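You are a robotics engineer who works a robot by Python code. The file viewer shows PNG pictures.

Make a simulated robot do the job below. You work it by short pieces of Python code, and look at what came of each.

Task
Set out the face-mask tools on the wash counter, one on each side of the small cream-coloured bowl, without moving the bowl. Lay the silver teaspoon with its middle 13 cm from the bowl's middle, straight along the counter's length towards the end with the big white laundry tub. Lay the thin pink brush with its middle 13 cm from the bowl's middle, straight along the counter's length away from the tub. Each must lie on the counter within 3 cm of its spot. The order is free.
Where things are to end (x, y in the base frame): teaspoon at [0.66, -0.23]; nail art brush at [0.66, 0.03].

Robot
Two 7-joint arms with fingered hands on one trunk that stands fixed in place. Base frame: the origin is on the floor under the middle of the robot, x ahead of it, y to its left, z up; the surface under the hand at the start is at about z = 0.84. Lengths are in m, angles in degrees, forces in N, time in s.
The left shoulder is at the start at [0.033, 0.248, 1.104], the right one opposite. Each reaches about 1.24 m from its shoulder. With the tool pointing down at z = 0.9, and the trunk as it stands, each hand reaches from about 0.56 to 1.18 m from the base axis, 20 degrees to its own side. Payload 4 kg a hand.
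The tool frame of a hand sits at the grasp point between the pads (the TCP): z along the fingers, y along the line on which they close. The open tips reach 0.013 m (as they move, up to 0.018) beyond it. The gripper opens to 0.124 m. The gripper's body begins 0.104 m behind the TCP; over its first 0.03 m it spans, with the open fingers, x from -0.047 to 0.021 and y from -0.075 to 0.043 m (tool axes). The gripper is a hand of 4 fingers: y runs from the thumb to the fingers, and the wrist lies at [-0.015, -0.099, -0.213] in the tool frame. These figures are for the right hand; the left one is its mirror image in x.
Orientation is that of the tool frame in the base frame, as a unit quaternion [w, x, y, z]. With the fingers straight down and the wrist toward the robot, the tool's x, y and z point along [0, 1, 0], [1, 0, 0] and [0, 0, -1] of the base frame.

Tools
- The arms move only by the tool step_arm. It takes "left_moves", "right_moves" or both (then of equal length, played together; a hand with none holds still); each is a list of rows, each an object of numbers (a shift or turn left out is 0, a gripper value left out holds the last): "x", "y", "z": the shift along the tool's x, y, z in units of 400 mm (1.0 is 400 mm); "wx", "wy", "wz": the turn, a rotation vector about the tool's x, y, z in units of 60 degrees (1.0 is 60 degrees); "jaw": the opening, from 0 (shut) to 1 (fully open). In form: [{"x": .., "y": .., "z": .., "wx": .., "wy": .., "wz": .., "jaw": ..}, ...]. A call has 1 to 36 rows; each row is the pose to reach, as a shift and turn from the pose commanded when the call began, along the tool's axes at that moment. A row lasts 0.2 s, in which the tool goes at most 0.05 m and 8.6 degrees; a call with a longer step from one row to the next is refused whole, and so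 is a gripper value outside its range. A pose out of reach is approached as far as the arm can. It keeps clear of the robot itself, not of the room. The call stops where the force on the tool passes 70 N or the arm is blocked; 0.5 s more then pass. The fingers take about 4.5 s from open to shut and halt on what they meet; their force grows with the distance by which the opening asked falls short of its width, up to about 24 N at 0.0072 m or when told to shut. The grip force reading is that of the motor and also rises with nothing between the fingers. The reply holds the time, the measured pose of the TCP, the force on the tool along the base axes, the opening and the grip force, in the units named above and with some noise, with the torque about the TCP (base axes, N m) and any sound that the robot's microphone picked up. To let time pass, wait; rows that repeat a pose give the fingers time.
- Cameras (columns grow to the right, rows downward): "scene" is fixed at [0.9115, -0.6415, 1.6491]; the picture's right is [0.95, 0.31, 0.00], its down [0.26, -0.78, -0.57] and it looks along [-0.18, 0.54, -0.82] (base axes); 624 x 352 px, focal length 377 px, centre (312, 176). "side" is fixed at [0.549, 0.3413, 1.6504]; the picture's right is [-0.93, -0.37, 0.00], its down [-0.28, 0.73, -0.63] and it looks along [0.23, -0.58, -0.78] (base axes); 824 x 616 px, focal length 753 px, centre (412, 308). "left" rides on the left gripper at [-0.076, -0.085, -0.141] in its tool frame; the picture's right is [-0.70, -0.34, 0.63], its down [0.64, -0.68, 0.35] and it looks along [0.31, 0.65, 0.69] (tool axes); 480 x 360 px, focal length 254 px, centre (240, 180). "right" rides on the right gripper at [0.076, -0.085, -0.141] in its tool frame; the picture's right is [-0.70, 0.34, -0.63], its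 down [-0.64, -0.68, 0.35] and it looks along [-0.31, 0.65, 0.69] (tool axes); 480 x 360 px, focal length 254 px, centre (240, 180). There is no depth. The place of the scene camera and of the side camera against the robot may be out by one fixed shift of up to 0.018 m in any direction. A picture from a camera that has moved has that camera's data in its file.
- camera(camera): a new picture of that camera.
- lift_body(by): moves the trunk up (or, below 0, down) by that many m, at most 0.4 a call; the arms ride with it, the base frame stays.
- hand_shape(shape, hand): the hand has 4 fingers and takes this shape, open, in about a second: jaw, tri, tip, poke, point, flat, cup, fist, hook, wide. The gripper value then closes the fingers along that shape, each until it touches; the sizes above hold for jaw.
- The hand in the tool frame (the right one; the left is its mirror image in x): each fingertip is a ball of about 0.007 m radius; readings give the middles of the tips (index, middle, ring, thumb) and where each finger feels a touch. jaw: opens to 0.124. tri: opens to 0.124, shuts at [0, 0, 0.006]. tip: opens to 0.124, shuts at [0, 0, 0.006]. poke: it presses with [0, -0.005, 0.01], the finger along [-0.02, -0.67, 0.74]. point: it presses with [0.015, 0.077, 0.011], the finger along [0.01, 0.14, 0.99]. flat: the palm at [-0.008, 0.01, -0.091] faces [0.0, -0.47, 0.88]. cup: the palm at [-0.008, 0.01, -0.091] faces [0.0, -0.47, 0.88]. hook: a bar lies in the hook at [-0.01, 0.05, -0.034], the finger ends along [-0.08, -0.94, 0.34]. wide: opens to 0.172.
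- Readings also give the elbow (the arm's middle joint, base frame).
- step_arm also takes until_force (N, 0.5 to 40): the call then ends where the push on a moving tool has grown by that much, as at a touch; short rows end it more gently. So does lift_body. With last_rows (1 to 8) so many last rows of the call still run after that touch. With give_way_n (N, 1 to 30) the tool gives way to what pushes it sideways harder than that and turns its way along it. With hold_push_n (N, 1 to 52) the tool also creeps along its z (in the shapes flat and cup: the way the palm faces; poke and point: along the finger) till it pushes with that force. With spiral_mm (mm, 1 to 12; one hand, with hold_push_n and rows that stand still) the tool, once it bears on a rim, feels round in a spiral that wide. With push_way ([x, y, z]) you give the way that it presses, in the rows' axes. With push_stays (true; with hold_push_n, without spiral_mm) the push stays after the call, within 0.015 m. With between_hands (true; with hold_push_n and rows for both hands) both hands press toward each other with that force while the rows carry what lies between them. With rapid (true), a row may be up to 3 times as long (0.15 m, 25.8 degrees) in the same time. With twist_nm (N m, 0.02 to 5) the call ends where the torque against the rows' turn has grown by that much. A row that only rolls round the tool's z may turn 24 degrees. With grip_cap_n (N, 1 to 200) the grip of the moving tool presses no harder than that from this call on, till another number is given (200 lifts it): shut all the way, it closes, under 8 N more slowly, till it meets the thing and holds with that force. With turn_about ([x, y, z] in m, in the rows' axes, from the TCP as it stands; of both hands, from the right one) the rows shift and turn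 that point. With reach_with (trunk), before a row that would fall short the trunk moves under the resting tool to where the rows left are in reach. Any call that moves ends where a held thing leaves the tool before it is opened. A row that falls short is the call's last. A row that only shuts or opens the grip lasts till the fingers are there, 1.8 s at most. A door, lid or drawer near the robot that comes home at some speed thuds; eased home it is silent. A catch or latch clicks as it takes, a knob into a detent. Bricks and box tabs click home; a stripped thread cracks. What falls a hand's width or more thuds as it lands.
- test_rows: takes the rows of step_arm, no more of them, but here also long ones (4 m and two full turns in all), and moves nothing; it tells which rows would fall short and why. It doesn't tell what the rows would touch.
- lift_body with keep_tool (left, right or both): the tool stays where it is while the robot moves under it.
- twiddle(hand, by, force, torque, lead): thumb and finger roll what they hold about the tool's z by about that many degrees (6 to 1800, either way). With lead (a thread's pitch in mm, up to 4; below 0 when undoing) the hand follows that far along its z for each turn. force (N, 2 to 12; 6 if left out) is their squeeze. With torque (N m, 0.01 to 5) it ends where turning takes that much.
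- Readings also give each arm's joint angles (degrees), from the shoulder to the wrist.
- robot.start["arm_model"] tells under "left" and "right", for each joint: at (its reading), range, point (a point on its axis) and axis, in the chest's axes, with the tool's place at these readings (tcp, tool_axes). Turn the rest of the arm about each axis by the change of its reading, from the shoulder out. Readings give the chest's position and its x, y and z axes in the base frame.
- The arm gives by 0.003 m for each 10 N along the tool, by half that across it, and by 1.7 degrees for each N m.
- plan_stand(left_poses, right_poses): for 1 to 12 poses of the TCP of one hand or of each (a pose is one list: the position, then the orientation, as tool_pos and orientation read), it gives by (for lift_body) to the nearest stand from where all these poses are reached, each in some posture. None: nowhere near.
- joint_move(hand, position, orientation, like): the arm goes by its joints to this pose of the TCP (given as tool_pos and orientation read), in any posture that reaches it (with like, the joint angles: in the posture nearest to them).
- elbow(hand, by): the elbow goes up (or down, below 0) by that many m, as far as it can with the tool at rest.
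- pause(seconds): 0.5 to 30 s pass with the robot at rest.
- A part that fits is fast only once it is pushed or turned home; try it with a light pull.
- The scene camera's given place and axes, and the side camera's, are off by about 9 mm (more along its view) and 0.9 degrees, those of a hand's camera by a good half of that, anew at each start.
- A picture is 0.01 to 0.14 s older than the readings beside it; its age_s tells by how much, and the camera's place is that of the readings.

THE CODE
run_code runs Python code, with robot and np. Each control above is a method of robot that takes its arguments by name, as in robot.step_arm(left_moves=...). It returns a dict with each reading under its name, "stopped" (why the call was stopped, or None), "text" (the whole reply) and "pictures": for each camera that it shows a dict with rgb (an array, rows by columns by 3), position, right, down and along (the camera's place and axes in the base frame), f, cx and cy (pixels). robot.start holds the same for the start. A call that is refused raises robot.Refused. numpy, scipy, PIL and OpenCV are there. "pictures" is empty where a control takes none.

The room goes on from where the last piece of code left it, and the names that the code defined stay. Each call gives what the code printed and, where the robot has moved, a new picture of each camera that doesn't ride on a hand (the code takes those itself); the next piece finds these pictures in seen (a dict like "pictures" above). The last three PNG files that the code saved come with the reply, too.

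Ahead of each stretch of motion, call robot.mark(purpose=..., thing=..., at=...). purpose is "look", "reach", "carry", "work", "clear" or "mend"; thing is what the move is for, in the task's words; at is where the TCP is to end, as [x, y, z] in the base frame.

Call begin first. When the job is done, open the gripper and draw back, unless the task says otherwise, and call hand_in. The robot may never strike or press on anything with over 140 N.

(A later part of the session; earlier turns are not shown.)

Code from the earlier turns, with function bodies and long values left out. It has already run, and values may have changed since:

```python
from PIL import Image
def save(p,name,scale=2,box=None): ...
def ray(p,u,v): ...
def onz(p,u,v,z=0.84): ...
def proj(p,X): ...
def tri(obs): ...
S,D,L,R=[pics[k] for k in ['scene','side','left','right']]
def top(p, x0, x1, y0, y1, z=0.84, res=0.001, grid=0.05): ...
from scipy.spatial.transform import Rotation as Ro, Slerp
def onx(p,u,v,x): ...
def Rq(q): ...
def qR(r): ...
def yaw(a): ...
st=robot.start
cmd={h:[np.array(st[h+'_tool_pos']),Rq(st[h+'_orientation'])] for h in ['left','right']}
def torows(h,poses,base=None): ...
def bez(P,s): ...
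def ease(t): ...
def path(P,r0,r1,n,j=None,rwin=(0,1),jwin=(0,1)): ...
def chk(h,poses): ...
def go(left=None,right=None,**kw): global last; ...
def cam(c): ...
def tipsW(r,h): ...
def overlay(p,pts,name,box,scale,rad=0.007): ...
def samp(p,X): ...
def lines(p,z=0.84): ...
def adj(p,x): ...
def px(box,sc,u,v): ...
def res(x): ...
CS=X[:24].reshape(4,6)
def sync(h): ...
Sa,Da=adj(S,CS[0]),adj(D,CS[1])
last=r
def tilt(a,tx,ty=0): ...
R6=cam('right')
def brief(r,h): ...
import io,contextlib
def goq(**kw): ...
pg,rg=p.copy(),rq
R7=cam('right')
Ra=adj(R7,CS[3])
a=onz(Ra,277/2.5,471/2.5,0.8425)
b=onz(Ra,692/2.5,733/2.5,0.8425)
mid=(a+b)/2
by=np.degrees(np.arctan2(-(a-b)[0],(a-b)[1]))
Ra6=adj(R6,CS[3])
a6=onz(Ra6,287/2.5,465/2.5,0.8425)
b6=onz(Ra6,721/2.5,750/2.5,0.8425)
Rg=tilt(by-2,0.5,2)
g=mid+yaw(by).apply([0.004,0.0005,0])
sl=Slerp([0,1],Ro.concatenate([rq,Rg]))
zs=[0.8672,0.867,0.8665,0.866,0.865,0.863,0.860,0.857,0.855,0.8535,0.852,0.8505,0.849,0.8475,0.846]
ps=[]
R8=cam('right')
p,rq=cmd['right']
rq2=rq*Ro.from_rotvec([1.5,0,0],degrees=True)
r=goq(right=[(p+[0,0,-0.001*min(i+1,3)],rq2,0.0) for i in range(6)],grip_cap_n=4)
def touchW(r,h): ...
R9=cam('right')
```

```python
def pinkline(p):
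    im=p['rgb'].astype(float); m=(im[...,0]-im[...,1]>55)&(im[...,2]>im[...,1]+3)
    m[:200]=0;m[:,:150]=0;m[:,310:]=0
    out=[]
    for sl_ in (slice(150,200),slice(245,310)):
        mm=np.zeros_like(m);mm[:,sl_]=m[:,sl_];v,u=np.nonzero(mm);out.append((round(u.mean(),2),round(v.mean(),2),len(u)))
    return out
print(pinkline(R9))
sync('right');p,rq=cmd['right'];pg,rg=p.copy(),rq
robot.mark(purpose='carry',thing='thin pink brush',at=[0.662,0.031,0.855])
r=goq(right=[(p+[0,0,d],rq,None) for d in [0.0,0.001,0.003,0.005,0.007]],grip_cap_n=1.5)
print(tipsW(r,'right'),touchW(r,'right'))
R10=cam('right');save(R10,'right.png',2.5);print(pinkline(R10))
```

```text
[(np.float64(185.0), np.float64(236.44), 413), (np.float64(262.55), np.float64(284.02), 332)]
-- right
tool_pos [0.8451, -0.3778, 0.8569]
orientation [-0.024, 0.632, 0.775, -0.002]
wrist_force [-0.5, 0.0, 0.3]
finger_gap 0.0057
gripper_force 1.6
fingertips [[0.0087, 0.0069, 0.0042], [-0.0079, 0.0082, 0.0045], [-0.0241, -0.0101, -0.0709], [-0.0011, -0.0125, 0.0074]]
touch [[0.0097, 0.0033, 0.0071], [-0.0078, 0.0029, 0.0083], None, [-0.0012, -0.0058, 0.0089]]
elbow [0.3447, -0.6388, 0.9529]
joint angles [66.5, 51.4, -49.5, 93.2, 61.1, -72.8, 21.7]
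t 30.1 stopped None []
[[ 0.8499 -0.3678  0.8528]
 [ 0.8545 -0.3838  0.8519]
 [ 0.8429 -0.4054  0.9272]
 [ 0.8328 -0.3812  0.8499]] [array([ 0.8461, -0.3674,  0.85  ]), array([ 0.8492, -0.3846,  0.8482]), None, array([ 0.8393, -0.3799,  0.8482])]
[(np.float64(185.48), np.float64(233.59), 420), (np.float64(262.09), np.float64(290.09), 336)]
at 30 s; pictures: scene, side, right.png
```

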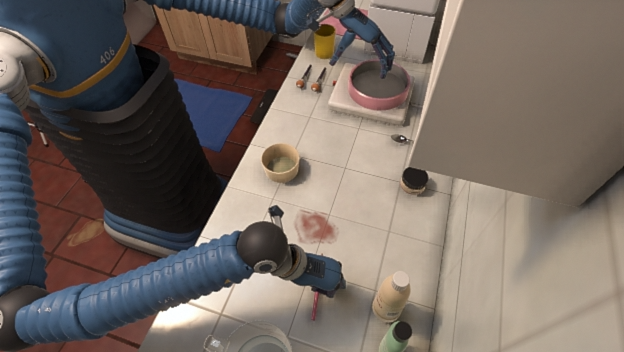

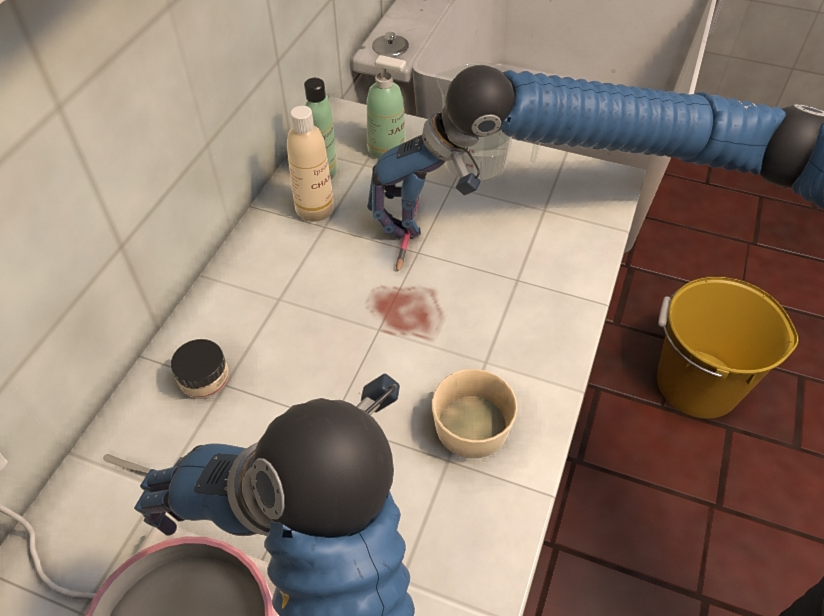

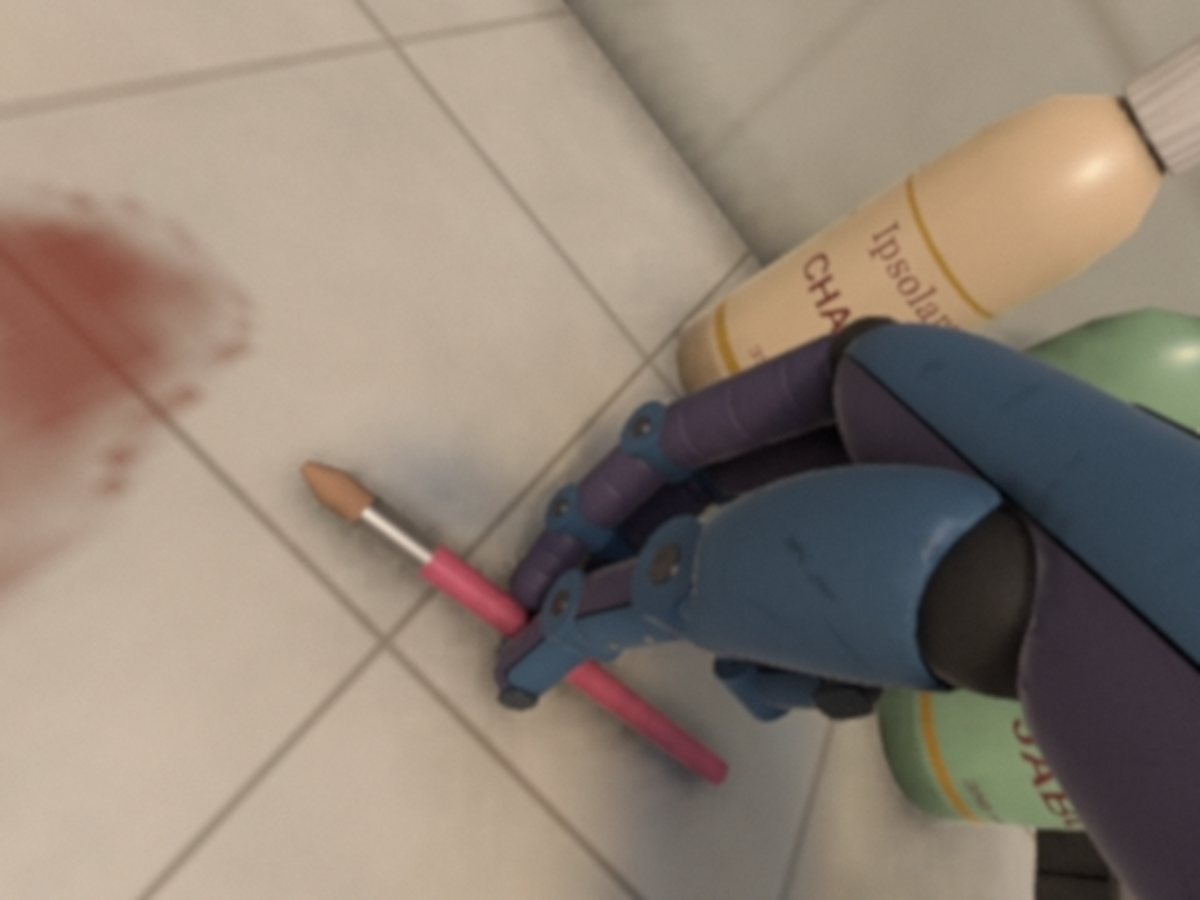

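```python
R11=cam('right');print(pinkline(R11))
sync('right');p,rq=cmd['right']
xa=rq.apply([1,0,0]);y0=np.degrees(np.arctan2(-xa[0],xa[1]));print(y0)
rend=Ro.from_euler('z',90-y0,degrees=True)*rq
off=np.array([-0.002,-0.002,0.01])
tgt=np.array([0.66,0.03,0])-rend.apply(off);tgt[2]=0.858;print(tgt)
ps=path([p,[0.87,-0.2,p[2]],[0.87,0.03,tgt[2]],tgt],rq,rend,20,rwin=(0.15,0.9))
n=len(ps)
ps=[(P+[0,0,0.010*min(1,(i+1)/3,(n-1-i)/4)],Rr,j) for i,(P,Rr,j) in enumerate(ps)]
chk('right',ps)
for P,Rr,_ in ps:
    pts=[P+Rr.apply([s,0,0.013]) for s in np.linspace(-0.079,0.077,9)]
    d=min(np.hypot(q[0]-0.657,q[1]+0.10)-0.055 for q in pts)
    print(np.round(P,3),round(d,3),np.round(P+Rr.apply([0.076,-0.085,-0.141]),3),np.round(P+Rr.apply([-0.015,-0.099,-0.213]),3))
print(robot.test_rows(right_moves=torows('right',ps))['text'])
R12=cam('right');print(pinkline(R12))
```

```text
[(np.float64(185.51), np.float64(233.62), 418), (np.float64(263.73), np.float64(291.4), 391)]
11.573413655368183
[0.6583 0.0323 0.858 ]
right max step 0.04077417414959649 8.197810549932319
[ 0.846 -0.375  0.86 ] 0.208 [ 0.753 -0.321  1.007] [ 0.76  -0.415  1.076]
[ 0.847 -0.365  0.864] 0.202 [ 0.754 -0.312  1.01 ] [ 0.761 -0.406  1.079]
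[ 0.849 -0.35   0.867] 0.192 [ 0.756 -0.296  1.013] [ 0.763 -0.39   1.082]
[ 0.851 -0.328  0.867] 0.179 [ 0.757 -0.276  1.013] [ 0.766 -0.37   1.082]
[ 0.853 -0.302  0.867] 0.162 [ 0.758 -0.254  1.013] [ 0.771 -0.347  1.082]
[ 0.855 -0.271  0.867] 0.143 [ 0.756 -0.23   1.013] [ 0.776 -0.322  1.083]
[ 0.856 -0.236  0.867] 0.124 [ 0.754 -0.205  1.013] [ 0.782 -0.295  1.083]
[ 0.855 -0.198  0.867] 0.106 [ 0.75  -0.179  1.013] [ 0.788 -0.265  1.083]
[ 0.851 -0.159  0.867] 0.091 [ 0.744 -0.153  1.014] [ 0.794 -0.234  1.083]
[ 0.844 -0.119  0.867] 0.079 [ 0.737 -0.128  1.014] [ 0.797 -0.201  1.083]
[ 0.831 -0.08   0.868] 0.073 [ 0.727 -0.105  1.014] [ 0.797 -0.168  1.083]
[ 0.813 -0.045  0.868] 0.07 [ 0.713 -0.084  1.014] [ 0.791 -0.137  1.083]
[ 0.789 -0.015  0.868] 0.07 [ 0.695 -0.067  1.014] [ 0.779 -0.109  1.083]
[0.761 0.006 0.868] 0.071 [ 0.674 -0.056  1.014] [ 0.763 -0.089  1.083]
[0.733 0.02  0.868] 0.073 [ 0.652 -0.051  1.014] [ 0.744 -0.074  1.083]
[0.708 0.027 0.868] 0.074 [ 0.632 -0.049  1.014] [ 0.725 -0.066  1.084]
[0.687 0.031 0.865] 0.076 [ 0.615 -0.049  1.012] [ 0.708 -0.062  1.081]
[0.671 0.032 0.863] 0.077 [ 0.6   -0.048  1.009] [ 0.694 -0.06   1.079]
[0.662 0.032 0.86 ] 0.077 [ 0.591 -0.048  1.007] [ 0.684 -0.06   1.076]
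[0.658 0.032 0.858] 0.077 [ 0.587 -0.048  1.004] [ 0.681 -0.059  1.074]
every row is in reach
right fingertips at the last pose, as now bent (base frame): [[0.649, 0.04, 0.853], [0.666, 0.04, 0.851], [0.685, 0.025, 0.927], [0.659, 0.02, 0.85]]
[(np.float64(185.49), np.float64(233.51), 420), (np.float64(263.16), np.float64(290.93), 377)]
at 30 s; pictures: scene, side
```

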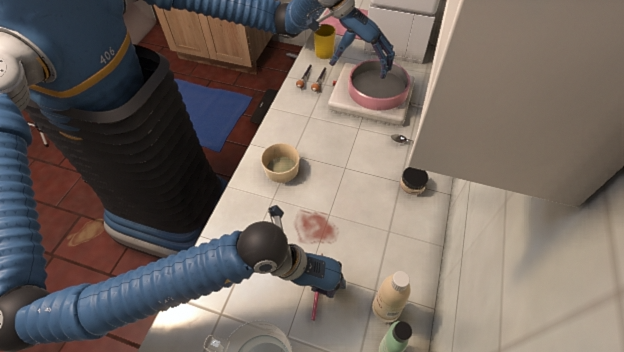

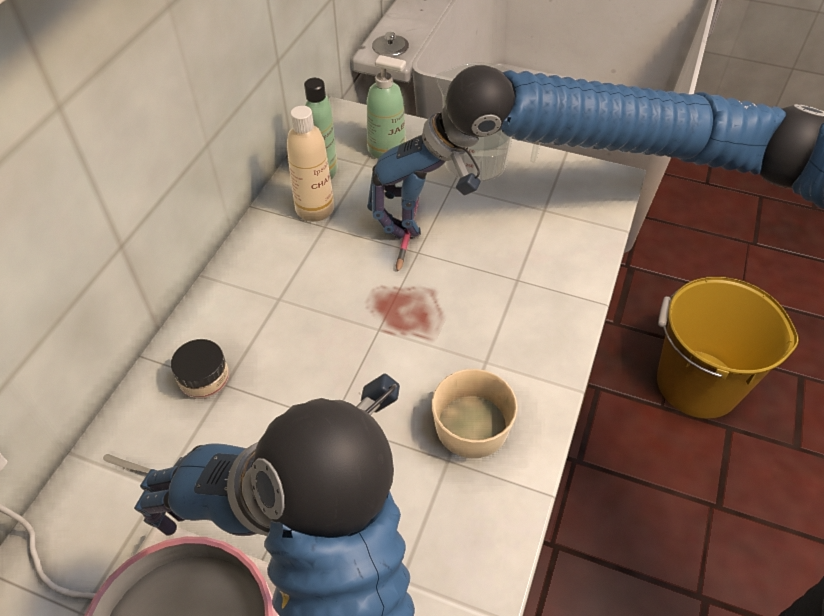

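```python
robot.mark(purpose='carry',thing='thin pink brush',at=[0.658,0.032,0.854])
r=goq(right=ps)
print(tipsW(r,'right'),touchW(r,'right'))
R13=cam('right');save(R13,'right.png',2.5);print(pinkline(R13))
```

```text
-- right
tool_pos [0.8489, -0.3518, 0.8636]
orientation [-0.024, 0.632, 0.775, -0.002]
wrist_force [-0.2, -0.5, 0.3]
finger_gap 0.0
gripper_force 1.3
fingertips [[0.0082, 0.0034, 0.0053], [-0.0073, 0.0033, 0.0049], [-0.0236, -0.0098, -0.0668], [-0.0002, -0.0072, 0.0062]]
touch None
elbow [0.3572, -0.6247, 0.955]
joint angles [67.5, 49.5, -49.8, 93.6, 59.8, -74.4, 23.5]
t 31.0 stopped stopped in row 3 (right hand): the held thing left the tool; the commanded pose is now the measured one ['stopped in row 3 (right hand): the held thing left the tool; the commanded pose is now the measured one']
[[ 0.8504 -0.3429  0.8585]
 [ 0.8534 -0.3581  0.8583]
 [ 0.8467 -0.3787  0.9298]
 [ 0.8416 -0.3533  0.8576]] []
[(np.float64(194.57), np.float64(259.61), 127), (np.float64(261.05), np.float64(307.9), 293)]
at 31 s; pictures: scene, side, right.png
```

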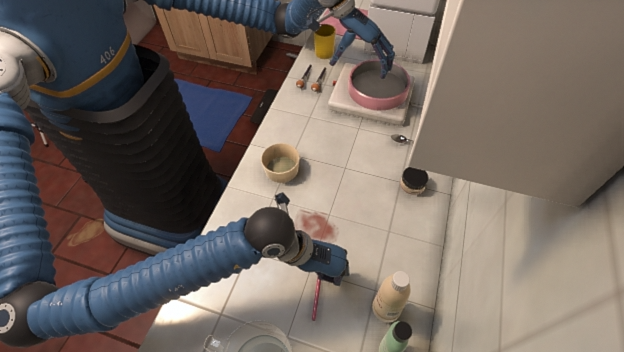

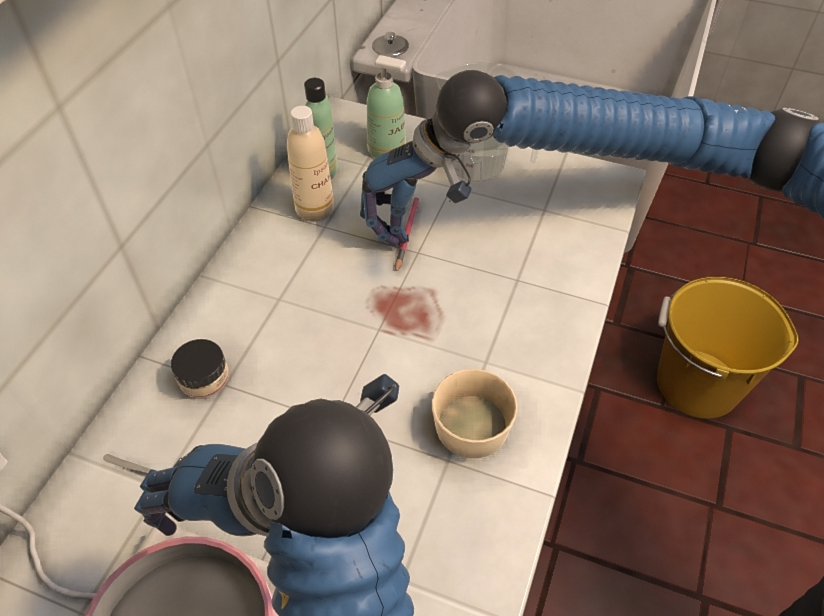

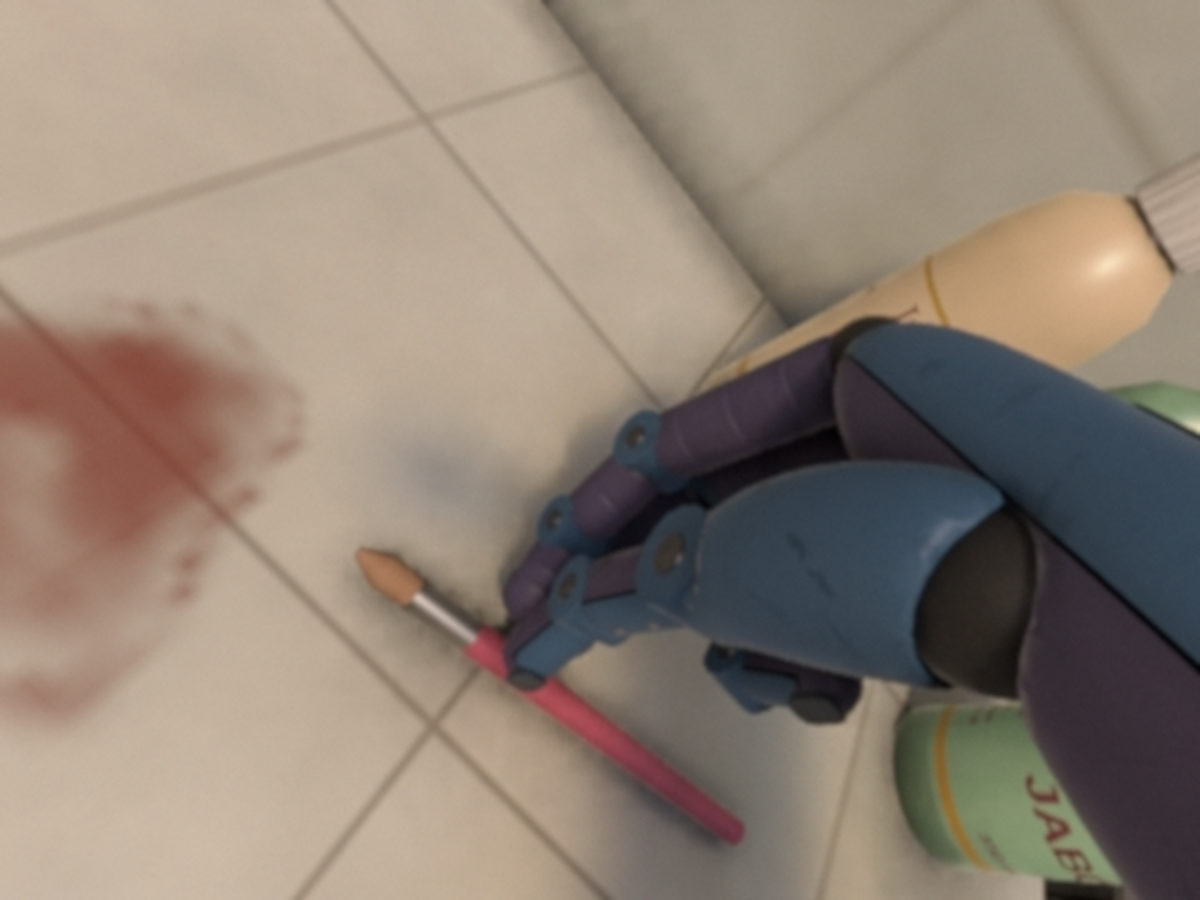

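```python
Ra=adj(R13,CS[3])
a=onz(Ra,357/2.5,552/2.5,0.8425);b=onz(Ra,741/2.5,836/2.5,0.8425)
mid=(a+b)/2; by=np.degrees(np.arctan2(-(a-b)[0],(a-b)[1]));print(a,b,mid,by)
Rg=tilt(by,4.5,2)
g=mid+yaw(by).apply([-0.002,0.002,0])
robot.mark(purpose='mend',thing='thin pink brush',at=[float(g[0]),float(g[1]),0.852])
sync('right');p,rq=cmd['right']
sl=Slerp([0,1],Ro.concatenate([rq,Rg]))
zs=[0.865,0.866,0.866,0.866,0.865,0.863,0.860,0.857,0.855,0.8535,0.852,0.8505,0.849,0.8475,0.846]
ps=[]
for i,z in enumerate(zs):
    t=min(1,(i+1)/6); ps.append((np.r_[p[:2]+(g[:2]-p[:2])*t,z],sl(t),0.18))
r=goq(right=ps,until_force=5)
print(tipsW(r,'right'),touchW(r,'right'))
sync('right');p,rq=cmd['right']
r=goq(right=[(p+[0,0,-0.001*min(i+1,3)],rq,0.0) for i in range(6)],grip_cap_n=3)
print(tipsW(r,'right'),touchW(r,'right'),r.get('right_mean force'))
R14=cam('right');save(R14,'right.png',2.5);print(pinkline(R14))
Image.fromarray(top(adj(D,CS[1]),0.5,1.15,-0.55,0.2,z=0.8376)).save('a.png')
```

```text
[ 0.829  -0.3056  0.8425] [ 0.8548 -0.4549  0.8425] [ 0.8419 -0.3802  0.8425] 9.795514795875869
-- right
tool_pos [0.8438, -0.3812, 0.8538]
orientation [-0.04, 0.643, 0.765, -0.018]
wrist_force [1.3, 0.4, 1.3]
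finger_gap 0.022
gripper_force 0.0
fingertips [[0.0088, 0.0179, 0.0048], [-0.0093, 0.0172, 0.0046], [-0.0236, -0.0098, -0.0668], [-0.0003, -0.0181, 0.0072]]
touch [[0.0037, 0.0182, 0.013], None, None, None]
elbow [0.351, -0.6336, 0.9532]
joint angles [66.9, 50.7, -49.4, 92.0, 61.1, -75.7, 22.4]
t 34.4 stopped stopped in row 14 (right hand): the force on the tool changed by as much as was asked; the commanded pose now lies on the row's line, as far along as the tool got ["stopped in row 14 (right hand): the force on the tool changed by as much as was asked; the commanded pose now lies on the row's line, as far along as the tool got"]
[[ 0.8595 -0.3693  0.8479]
 [ 0.8619 -0.3873  0.8475]
 [ 0.8438 -0.4077  0.9202]
 [ 0.8255 -0.3845  0.848 ]] [array([ 0.8599, -0.3741,  0.8396]), None, None, None]
-- right
tool_pos [0.8454, -0.3823, 0.8529]
orientation [-0.04, 0.643, 0.765, -0.017]
wrist_force [0.8, -0.4, 6.5]
finger_gap 0.0066
gripper_force 3.2
fingertips [[0.0093, 0.0091, 0.0041], [-0.0085, 0.0101, 0.0043], [-0.0239, -0.0087, -0.0724], [-0.0007, -0.0103, 0.0072]]
touch [[0.0065, 0.007, 0.0112], [-0.0093, 0.0043, 0.0081], None, [-0.0015, -0.0057, 0.0088]]
elbow [0.3513, -0.6325, 0.9531]
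joint angles [66.9, 50.6, -49.4, 91.7, 61.1, -75.5, 22.3]
t 36.0 stopped None []
[[ 0.8524 -0.3715  0.8485]
 [ 0.8564 -0.3888  0.8475]
 [ 0.8469 -0.4092  0.9248]
 [ 0.8348 -0.3846  0.8465]] [array([ 0.8502, -0.3744,  0.8415]), array([ 0.8505, -0.3905,  0.8441]), None, array([ 0.8393, -0.3845,  0.8445])] [0.41, 0.57, 6.04]
[(np.float64(183.94), np.float64(227.84), 470), (np.float64(260.28), np.float64(284.92), 319)]
at 36 s; pictures: scene, side, right.png, a.png
```

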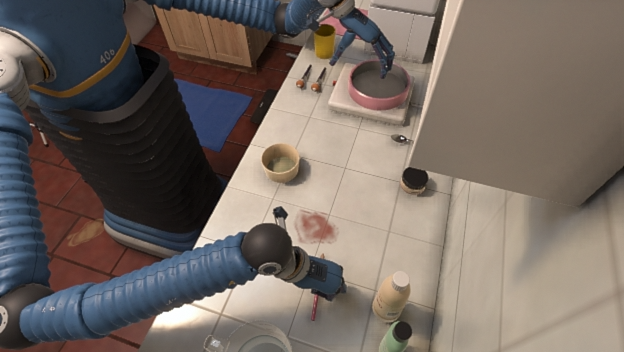

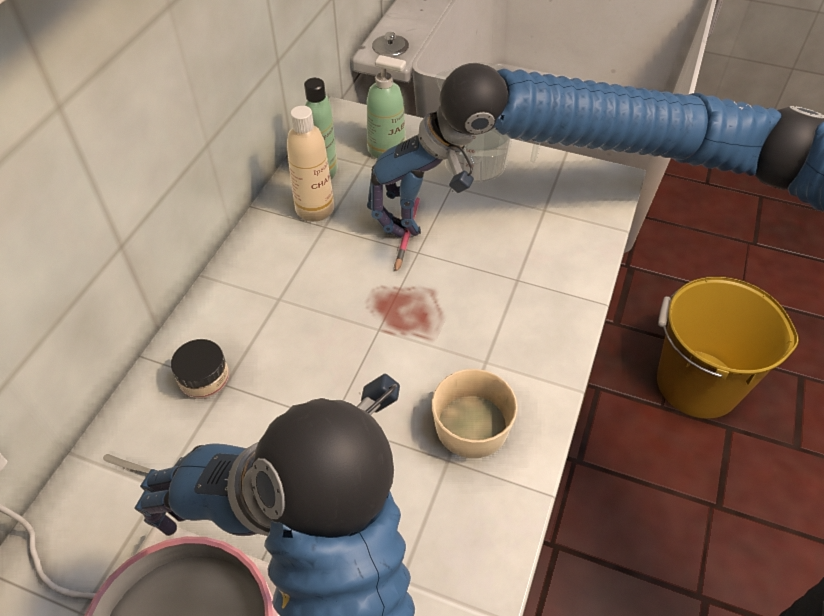

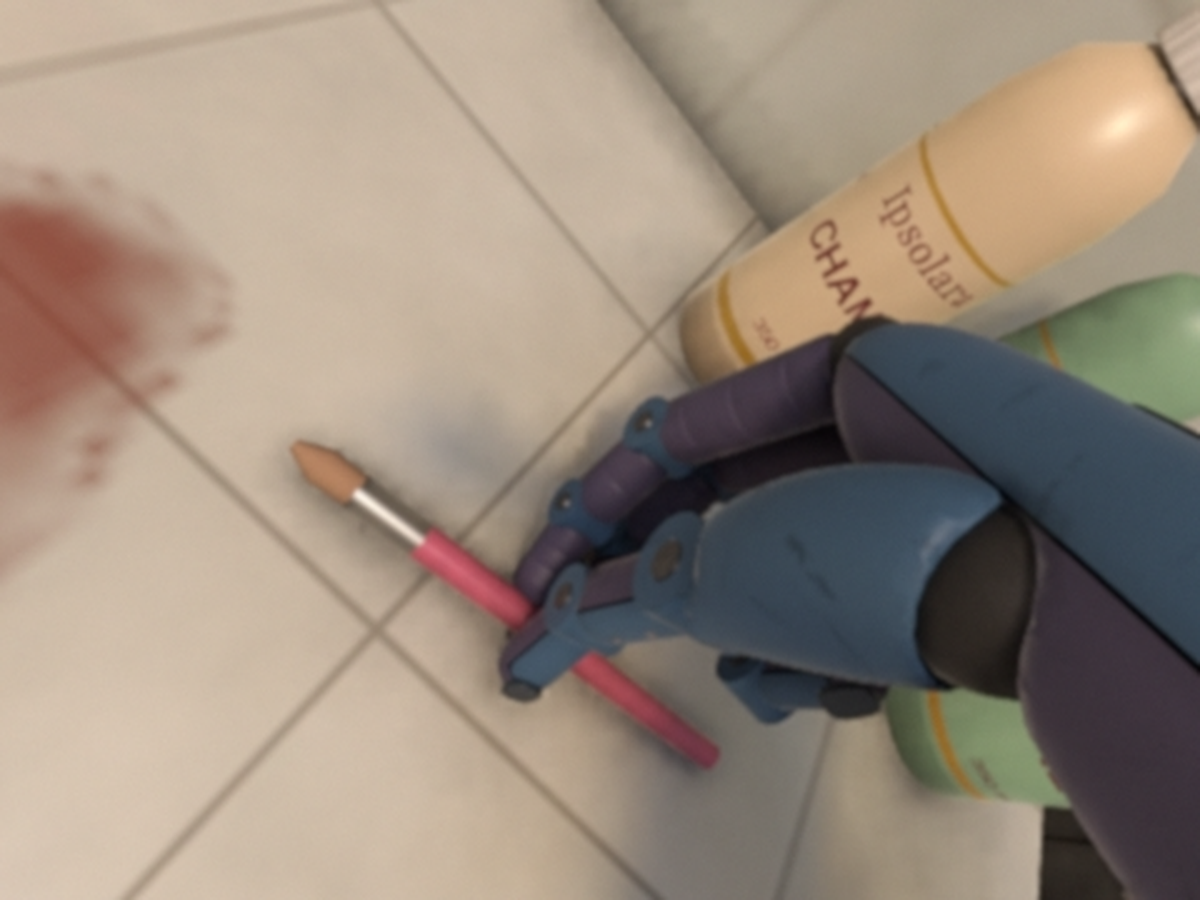

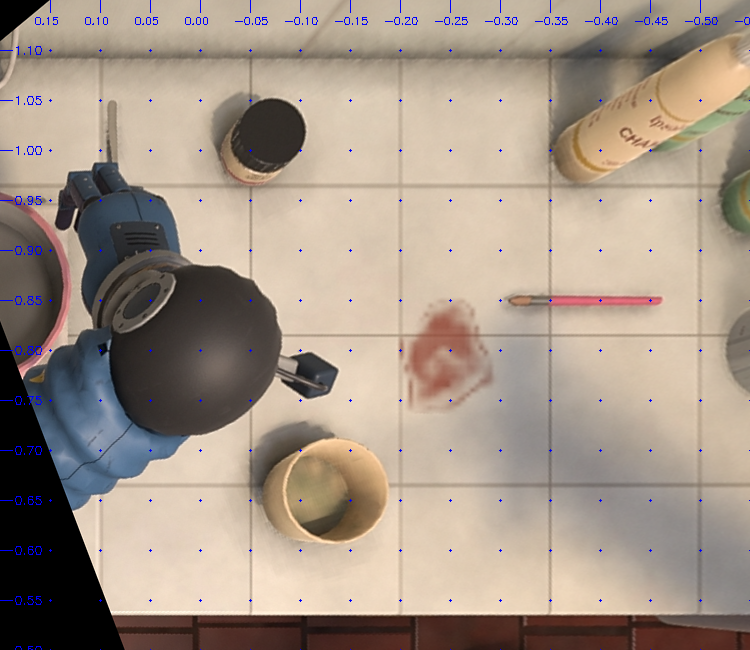

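```python
sync('right');p,rq=cmd['right']
xa=rq.apply([1,0,0]);y0=np.degrees(np.arctan2(-xa[0],xa[1]));print(y0)
rend=Ro.from_euler('z',90-y0,degrees=True)*rq
p1=p+[0,0,0.001]
tgt=np.array([0.66,0.03,0])-rend.apply([0.001,-0.001,0.009]);tgt[2]=p1[2];print(tgt)
ps=path([p1,[0.925,-0.335,p1[2]],[0.925,0.03,p1[2]],tgt],rq,rend,30,rwin=(0.3,0.92))
chk('right',ps)
for P,Rr,_ in ps[::2]:
    pts=[P+Rr.apply([s,0,0.009]) for s in np.linspace(-0.075,0.078,15)]+[P+Rr.apply([0,-0.018,0.009])]
    dd=[min(np.hypot(q[0]-cx,q[1]-cy)-rad for q in pts) for cx,cy,rad in [(0.657,-0.10,0.055),(0.80,-0.245,0.05),(1.0,-0.05,0.036)]]
    print(np.round(P,3),np.round(dd,3))
print(robot.test_rows(right_moves=torows('right',ps))['text'])
robot.mark(purpose='carry',thing='thin pink brush',at=[float(v) for v in tgt])
r=goq(right=ps,hold_push_n=3,push_way=[float(v) for v in rq.inv().apply([0,0,-1])])
print(tipsW(r,'right'),touchW(r,'right'))
R15=cam('right');save(R15,'right.png',2.5);print(pinkline(R15))
```

```text
9.816944172421902
[0.6613 0.0317 0.8539]
right max step 0.028963133875194523 6.7596675845795104
[ 0.847 -0.382  0.854] [0.215 0.018 0.269]
[ 0.856 -0.374  0.854] [0.215 0.017 0.257]
[ 0.869 -0.355  0.854] [0.211 0.014 0.234]
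[ 0.882 -0.323  0.854] [0.201 0.018 0.2  ]
[ 0.89  -0.281  0.854] [0.187 0.031 0.162]
[ 0.892 -0.23   0.854] [0.169 0.024 0.127]
[ 0.886 -0.176  0.854] [0.148 0.043 0.113]
[ 0.871 -0.12   0.854] [0.127 0.071 0.112]
[ 0.846 -0.068  0.854] [0.109 0.102 0.094]
[ 0.811 -0.026  0.854] [0.094 0.14  0.094]
[0.771 0.004 0.854] [0.083 0.174 0.126]
[0.732 0.021 0.854] [0.07  0.201 0.167]
[0.698 0.029 0.854] [0.062 0.22  0.203]
[0.675 0.031 0.854] [0.059 0.23  0.227]
[0.663 0.032 0.854] [0.058 0.233 0.239]
every row is in reach
right fingertips at the last pose, as now bent (base frame): [[0.652, 0.042, 0.845], [0.67, 0.042, 0.844], [0.688, 0.029, 0.921], [0.662, 0.022, 0.843]]
-- right
tool_pos [0.6604, 0.0337, 0.8536]
orientation [-0.019, 0.001, 0.999, -0.041]
wrist_force [1.4, -0.2, 2.6]
finger_gap 0.0073
gripper_force 3.2
fingertips [[0.008, 0.0107, 0.0037], [-0.0095, 0.0104, 0.0046], [-0.0241, -0.0083, -0.0731], [-0.0001, -0.0103, 0.0072]]
touch [[0.0065, 0.0078, 0.0097], [-0.0104, 0.0049, 0.008], None, [0.0, -0.0038, 0.0089]]
elbow [0.4695, -0.4385, 0.8907]
joint angles [67.8, 24.8, -56.1, 103.7, 81.7, -85.3, -20.6]
t 42.2 stopped None []
[[0.6523 0.0441 0.8493]
 [0.6697 0.0437 0.8478]
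 [0.6873 0.0313 0.9262]
 [0.6602 0.0228 0.8473]] [array([0.6535, 0.0407, 0.8435]), array([0.6705, 0.0379, 0.8448]), None, array([0.6601, 0.0292, 0.845 ])]
[(np.float64(184.61), np.float64(225.72), 477), (np.float64(262.2), np.float64(288.12), 347)]
at 42 s; pictures: scene, side, right.png
```

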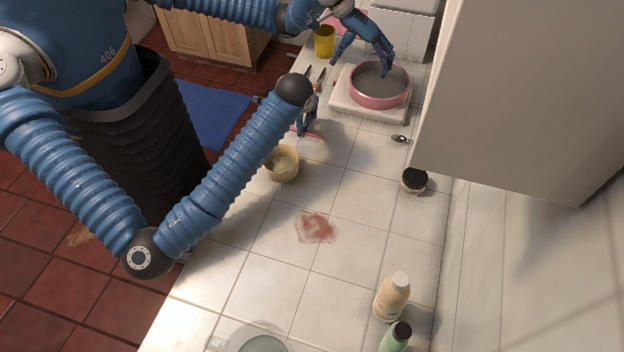

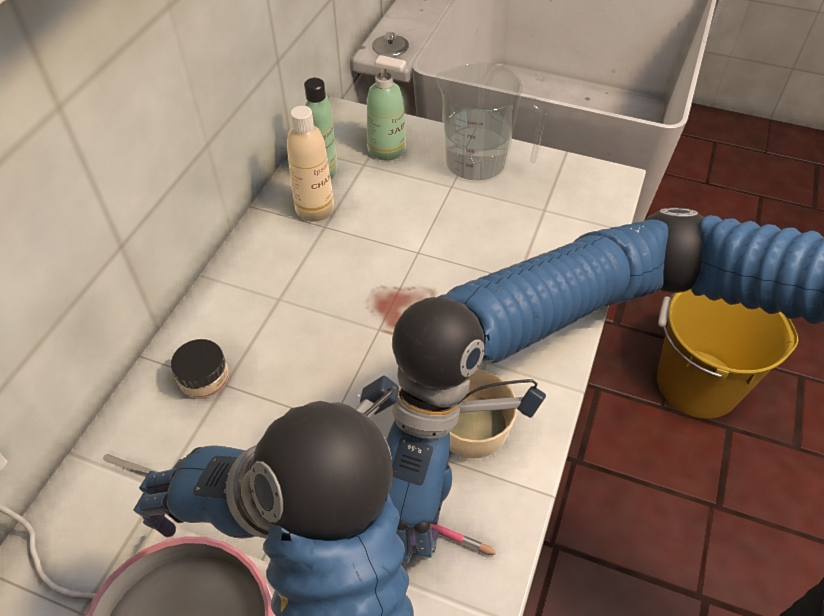

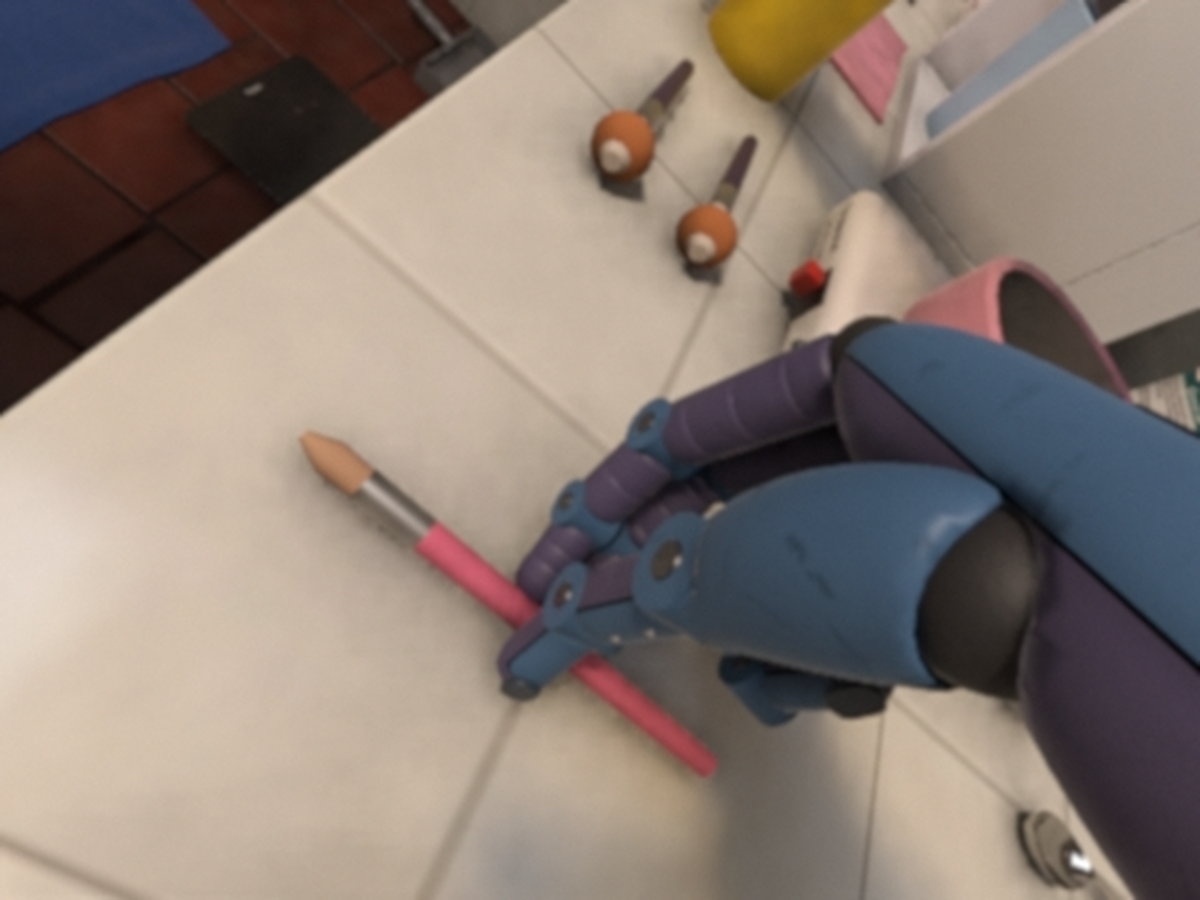

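```python
sync('right');p,rq=cmd['right']
tgt=np.array([0.53,-0.46,1.07])
ps=[(p+[0,0,0.0005],rq,0.2),(p+[0,0,0.001],rq,0.2),(p+[0,0,0.0015],rq,0.2),(p+[0,0,0.003],rq,0.2)]
p1=p+[0,0,0.003]
ps+=path([p1,p1+[0,0,0.16],[0.60,-0.12,1.07],tgt],rq,yaw(25),21,j=(0.2,1.0),jwin=(0.15,1),rwin=(0.2,1))
chk('right',ps)
print(robot.test_rows(right_moves=torows('right',ps))['text'])
for P,Rr,j in ps:
    pts=[P+Rr.apply([0,s*(0.007+0.062*j),0.014]) for s in (-1,1)]
    d=min(np.hypot(max(0,np.hypot(q[0]-0.657,q[1]+0.10)-0.055),max(0,q[2]-0.895)) for q in pts)
    w=P+Rr.apply([-0.015,-0.099,-0.213])
    assert d>0.04 and np.linalg.norm(w-L['position'])>0.12,(P,d,w)
robot.mark(purpose='clear',thing='thin pink brush',at=[float(v) for v in tgt])
r=goq(right=ps)
S2,D2,L2=cam('scene'),cam('side'),cam('left')
ims=[top(adj(q,CS[c]),0.88,1.08,0.03,0.15,z=0.8376,res=0.00025,grid=0.02) for c,q in [(0,S2),(1,D2),(2,L2),(3,R15)]]
Image.fromarray(np.hstack(ims)).save('a.png')
```

```text
right max step 0.045901199339746436 6.074033519885428
every row is in reach
right fingertips at the last pose, as now bent (base frame): [[0.539, -0.45, 1.064], [0.545, -0.466, 1.063], [0.534, -0.487, 1.141], [0.523, -0.466, 1.061]]
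-- right
tool_pos [0.5337, -0.4621, 1.0669]
orientation [-0.002, 0.536, 0.844, 0.0]
wrist_force [0.5, -0.5, 0.8]
finger_gap 0.1138
gripper_force 0.0
fingertips [[0.0085, 0.0661, 0.0056], [-0.0091, 0.0671, 0.0053], [-0.024, -0.0107, -0.0669], [-0.0003, -0.0659, 0.0014]]
touch None
elbow [0.0731, -0.7702, 1.1125]
joint angles [55.0, 88.8, -24.2, 125.6, 95.6, -74.3, 13.3]
t 48.6 stopped None []
at 50 s; pictures: scene, side, a.png
```

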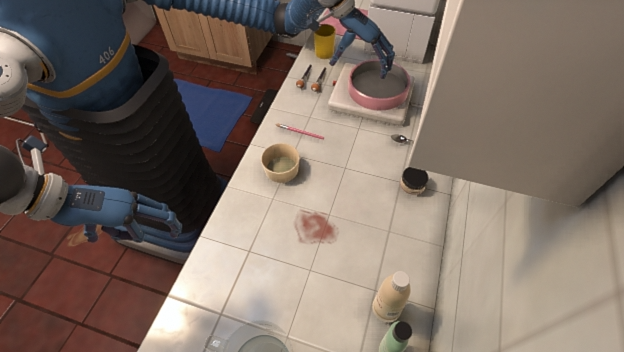

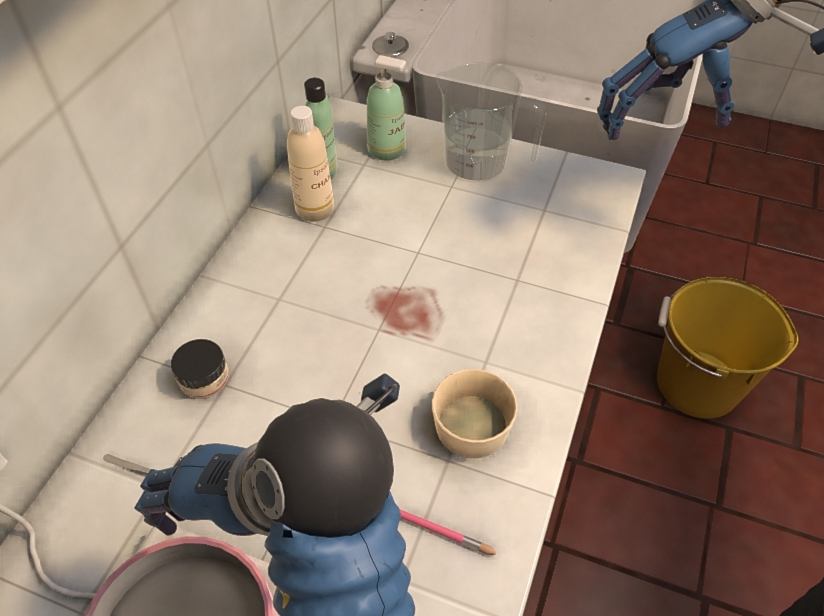

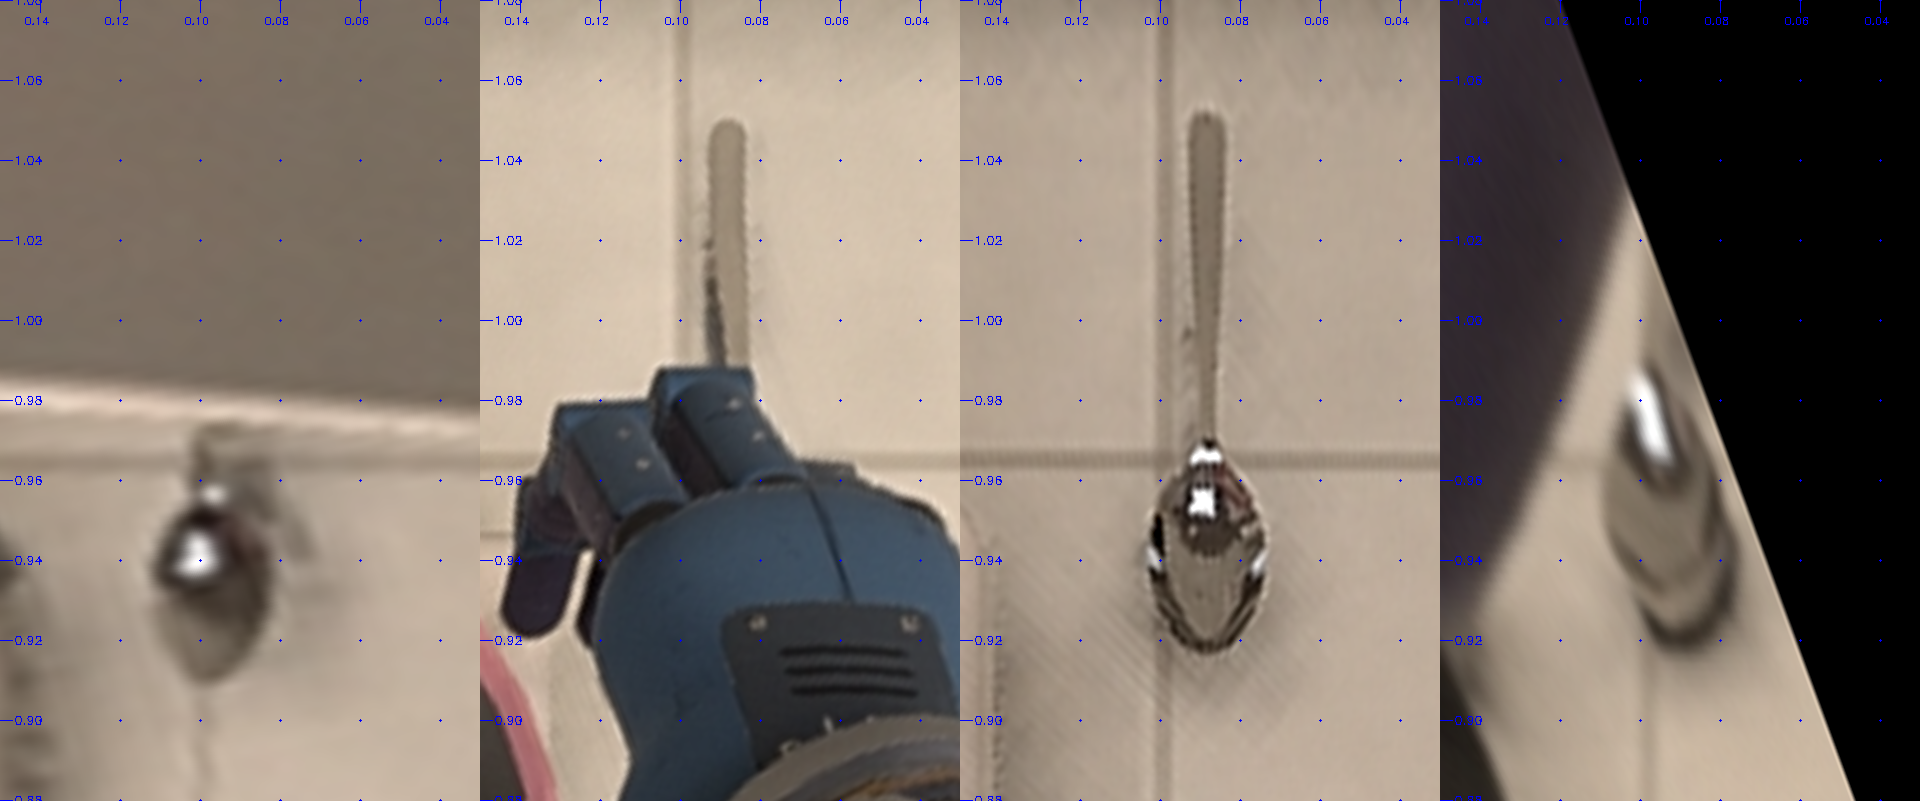

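```python
AM=st['arm_model']
CP=np.array(last['chest position']);CA=np.array(last['chest axes']).T
def fk(h,q):
    m=AM[h];Rm=np.eye(3);t=np.zeros(3);pts=[];axs=[]
    for i in range(7):
        a=np.array(m['axis'][i]);a/=np.linalg.norm(a);P=np.array(m['point'][i])
        pts.append(CP+CA@(Rm@P+t));axs.append(CA@Rm@a)
        Ri=Ro.from_rotvec(a*np.radians(q[i]-m['at'][i])).as_matrix()
        t=t+Rm@(P-Ri@P);Rm=Rm@Ri
    return CP+CA@(Rm@np.array(m['tcp'])+t),Ro.from_matrix(CA@Rm@np.array(m['tool_axes']).T),np.array(pts),np.array(axs)
def sim(h,q,poses):
    q=np.array(q,float);out=[]
    for P,Rr,_ in poses:
        for k in range(12):
            x,rr_,pts,axs=fk(h,q)
            J=np.vstack([np.cross(axs,x-pts).T,axs.T]);e=np.r_[P-x,(Rr*rr_.inv()).as_rotvec()]
            q+=np.degrees(np.linalg.pinv(J)@e)*0.5
        out.append((q.copy(),pts[3],pts[5]))
    return out
print(fk('right',last['right_joint angles'])[0],last['right_tool_pos'])
o=sim('right',[66.9,50.6,-49.4,91.7,61.1,-75.5,22.3],path([[0.845,-0.382,.854],[0.925,-0.335,.854],[0.925,0.03,.854],[.66,.033,.854]],tilt(10,4.5,2),tilt(90,4.5,2),20));print(o[-1])
print('cup',onz(Sa,812/2.5,133/2.5,0.838),[onz(Sa,811/2.5,76/2.5,z) for z in (0.92,0.94,0.96)],onz(Sa,785/2.5,74/2.5,0.94))
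sync('left');p,rq=cmd['left']
Rs=tilt(-90,6.5,-2);pre=np.array([0.973,0.087,0.885])
psl=path([p,[0.88,0.09,1.02],pre+[0,0,0.11],pre],rq,Rs,20,j=(1,0.22),rwin=(0,0.88),jwin=(0,0.85))
chk('left',psl)
o=sim('left',last['left_joint angles'],psl)
for (P,Rr,j),(q,e,w) in zip(psl,o): print(np.round(P,3),np.round(e,3),np.round(w,3),np.round(P+Rr.apply([0,-0.015-0.062*j,0.013]),3),np.round(q))
ps2=path([pre,pre+[0,0,0.05],[0.85,-0.23,0.92],[0.66,-0.23,0.86]],Rs,Rs,12)
for q,e,w in sim('left',o[-1][0],ps2): print(np.round(e,3),np.round(w,3),np.round(q))
print(robot.test_rows(left_moves=torows('left',psl))['text'])
```

```text
[ 0.5266 -0.4602  1.0728] [0.5337, -0.4621, 1.0669]
(array([ 69.2788,  25.6276, -58.4699, 102.8142,  83.0981, -83.0832,
       -21.1798]), array([ 0.4701, -0.4454,  0.9019]), array([ 0.6826, -0.0491,  1.0736]))
cup [0.619  0.4008 0.838 ] [array([0.6141, 0.4085, 0.92  ]), array([0.6226, 0.38  , 0.94  ]), array([0.6312, 0.3514, 0.96  ])] [0.5897 0.3744 0.94  ]
left max step 0.02154412860210467 8.019221816240728
[0.786 0.155 1.008] [0.465 0.455 0.903] [0.688 0.171 1.221] [0.712 0.156 0.995] [  68.   26.  -35.  104.   37. -108.   40.]
[0.79  0.152 1.008] [0.467 0.453 0.905] [0.694 0.171 1.222] [0.719 0.156 0.996] [  68.   26.  -35.  104.   38. -107.   38.]
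[0.797 0.147 1.009] [0.47  0.45  0.908] [0.703 0.172 1.223] [0.729 0.155 0.997] [  68.   25.  -36.  102.   39. -105.   35.]
[0.807 0.142 1.01 ] [0.473 0.446 0.912] [0.716 0.173 1.225] [0.742 0.154 0.998] [  69.   25.  -36.  100.   42. -103.   31.]
[0.819 0.135 1.01 ] [0.478 0.44  0.917] [0.733 0.174 1.226] [0.759 0.153 0.999] [  70.   24.  -36.   97.   44. -101.   25.]
[0.834 0.127 1.01 ] [0.484 0.432 0.923] [0.755 0.175 1.227] [0.778 0.151 0.999] [ 71.  23. -36.  94.  48. -99.  18.]
[0.85  0.119 1.009] [0.491 0.422 0.931] [0.78  0.176 1.227] [0.801 0.149 0.999] [ 72.  22. -36.  89.  51. -97.  11.]
[0.869 0.111 1.007] [0.499 0.409 0.941] [0.809 0.176 1.226] [0.826 0.146 0.997] [ 74.  21. -36.  84.  55. -95.   2.]
[0.888 0.105 1.003] [0.508 0.395 0.952] [0.84  0.175 1.222] [0.852 0.142 0.993] [ 75.  19. -37.  79.  59. -94.  -7.]
[0.907 0.099 0.996] [0.516 0.378 0.964] [0.872 0.174 1.216] [0.879 0.139 0.987] [ 77.  17. -37.  72.  62. -94. -17.]
[0.926 0.094 0.985] [0.524 0.36  0.976] [0.903 0.172 1.206] [0.904 0.135 0.977] [ 78.  15. -37.  66.  65. -94. -27.]
[0.942 0.091 0.972] [0.531 0.343 0.988] [0.931 0.17  1.194] [0.926 0.132 0.963] [ 80.  13. -38.  59.  68. -94. -36.]
[0.954 0.089 0.957] [0.536 0.326 0.999] [0.953 0.168 1.179] [0.944 0.129 0.948] [ 81.  11. -38.  53.  70. -95. -45.]
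[0.963 0.088 0.941] [0.54  0.312 1.007] [0.971 0.166 1.163] [0.957 0.126 0.932] [ 82.  10. -39.  48.  71. -95. -52.]
[0.968 0.087 0.925] [0.542 0.3   1.012] [0.983 0.164 1.147] [0.965 0.123 0.916] [ 83.   8. -40.  43.  72. -96. -58.]
[0.971 0.087 0.911] [0.543 0.292 1.014] [0.991 0.162 1.134] [0.97  0.12  0.902] [ 83.   8. -40.  41.  72. -96. -62.]
[0.972 0.087 0.9  ] [0.543 0.288 1.013] [0.995 0.162 1.122] [0.972 0.117 0.89 ] [ 83.   7. -40.  39.  72. -96. -64.]
[0.973 0.087 0.892] [0.543 0.287 1.01 ] [0.995 0.161 1.114] [0.972 0.117 0.882] [ 83.   7. -40.  39.  72. -96. -65.]
[0.973 0.087 0.887] [0.542 0.287 1.008] [0.996 0.161 1.109] [0.973 0.117 0.877] [ 82.   7. -40.  39.  72. -96. -65.]
[0.973 0.087 0.885] [0.542 0.287 1.007] [0.996 0.161 1.107] [0.973 0.117 0.875] [ 82.   7. -40.  39.  72. -96. -65.]
[0.543 0.287 1.01 ] [0.995 0.159 1.115] [ 83.   7. -40.  39.  72. -96. -65.]
[0.543 0.283 1.007] [0.986 0.14  1.127] [ 82.   7. -40.  42.  72. -96. -62.]
[0.541 0.276 0.998] [0.97  0.105 1.134] [ 81.   6. -41.  46.  72. -97. -58.]
[0.538 0.264 0.983] [0.947 0.061 1.137] [ 80.   4. -41.  51.  71. -96. -53.]
[0.534 0.249 0.966] [0.916 0.012 1.137] [ 78.   3. -42.  56.  71. -96. -47.]
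[0.528 0.233 0.947] [ 0.879 -0.039  1.132] [ 76.   1. -43.  62.  70. -95. -42.]
[0.52  0.219 0.925] [ 0.837 -0.084  1.124] [ 73.  -0. -44.  68.  68. -95. -36.]
[0.511 0.208 0.903] [ 0.792 -0.12   1.114] [ 71.  -1. -46.  74.  67. -95. -31.]
[0.5   0.204 0.88 ] [ 0.749 -0.143  1.102] [ 68.  -2. -48.  79.  65. -94. -26.]
[0.491 0.206 0.861] [ 0.713 -0.153  1.092] [ 66.  -2. -49.  84.  64. -95. -22.]
[0.484 0.209 0.848] [ 0.69  -0.155  1.085] [ 64.  -1. -49.  88.  63. -95. -20.]
[0.482 0.211 0.844] [ 0.683 -0.156  1.082] [ 64.  -1. -50.  89.  63. -95. -20.]
every row is in reach
left fingertips at the last pose, as now bent (base frame): [[0.964, 0.021, 0.875], [0.981, 0.021, 0.874], [0.998, 0.019, 0.879], [0.972, 0.157, 0.894]]
at 53 s; pictures: scene, side
```

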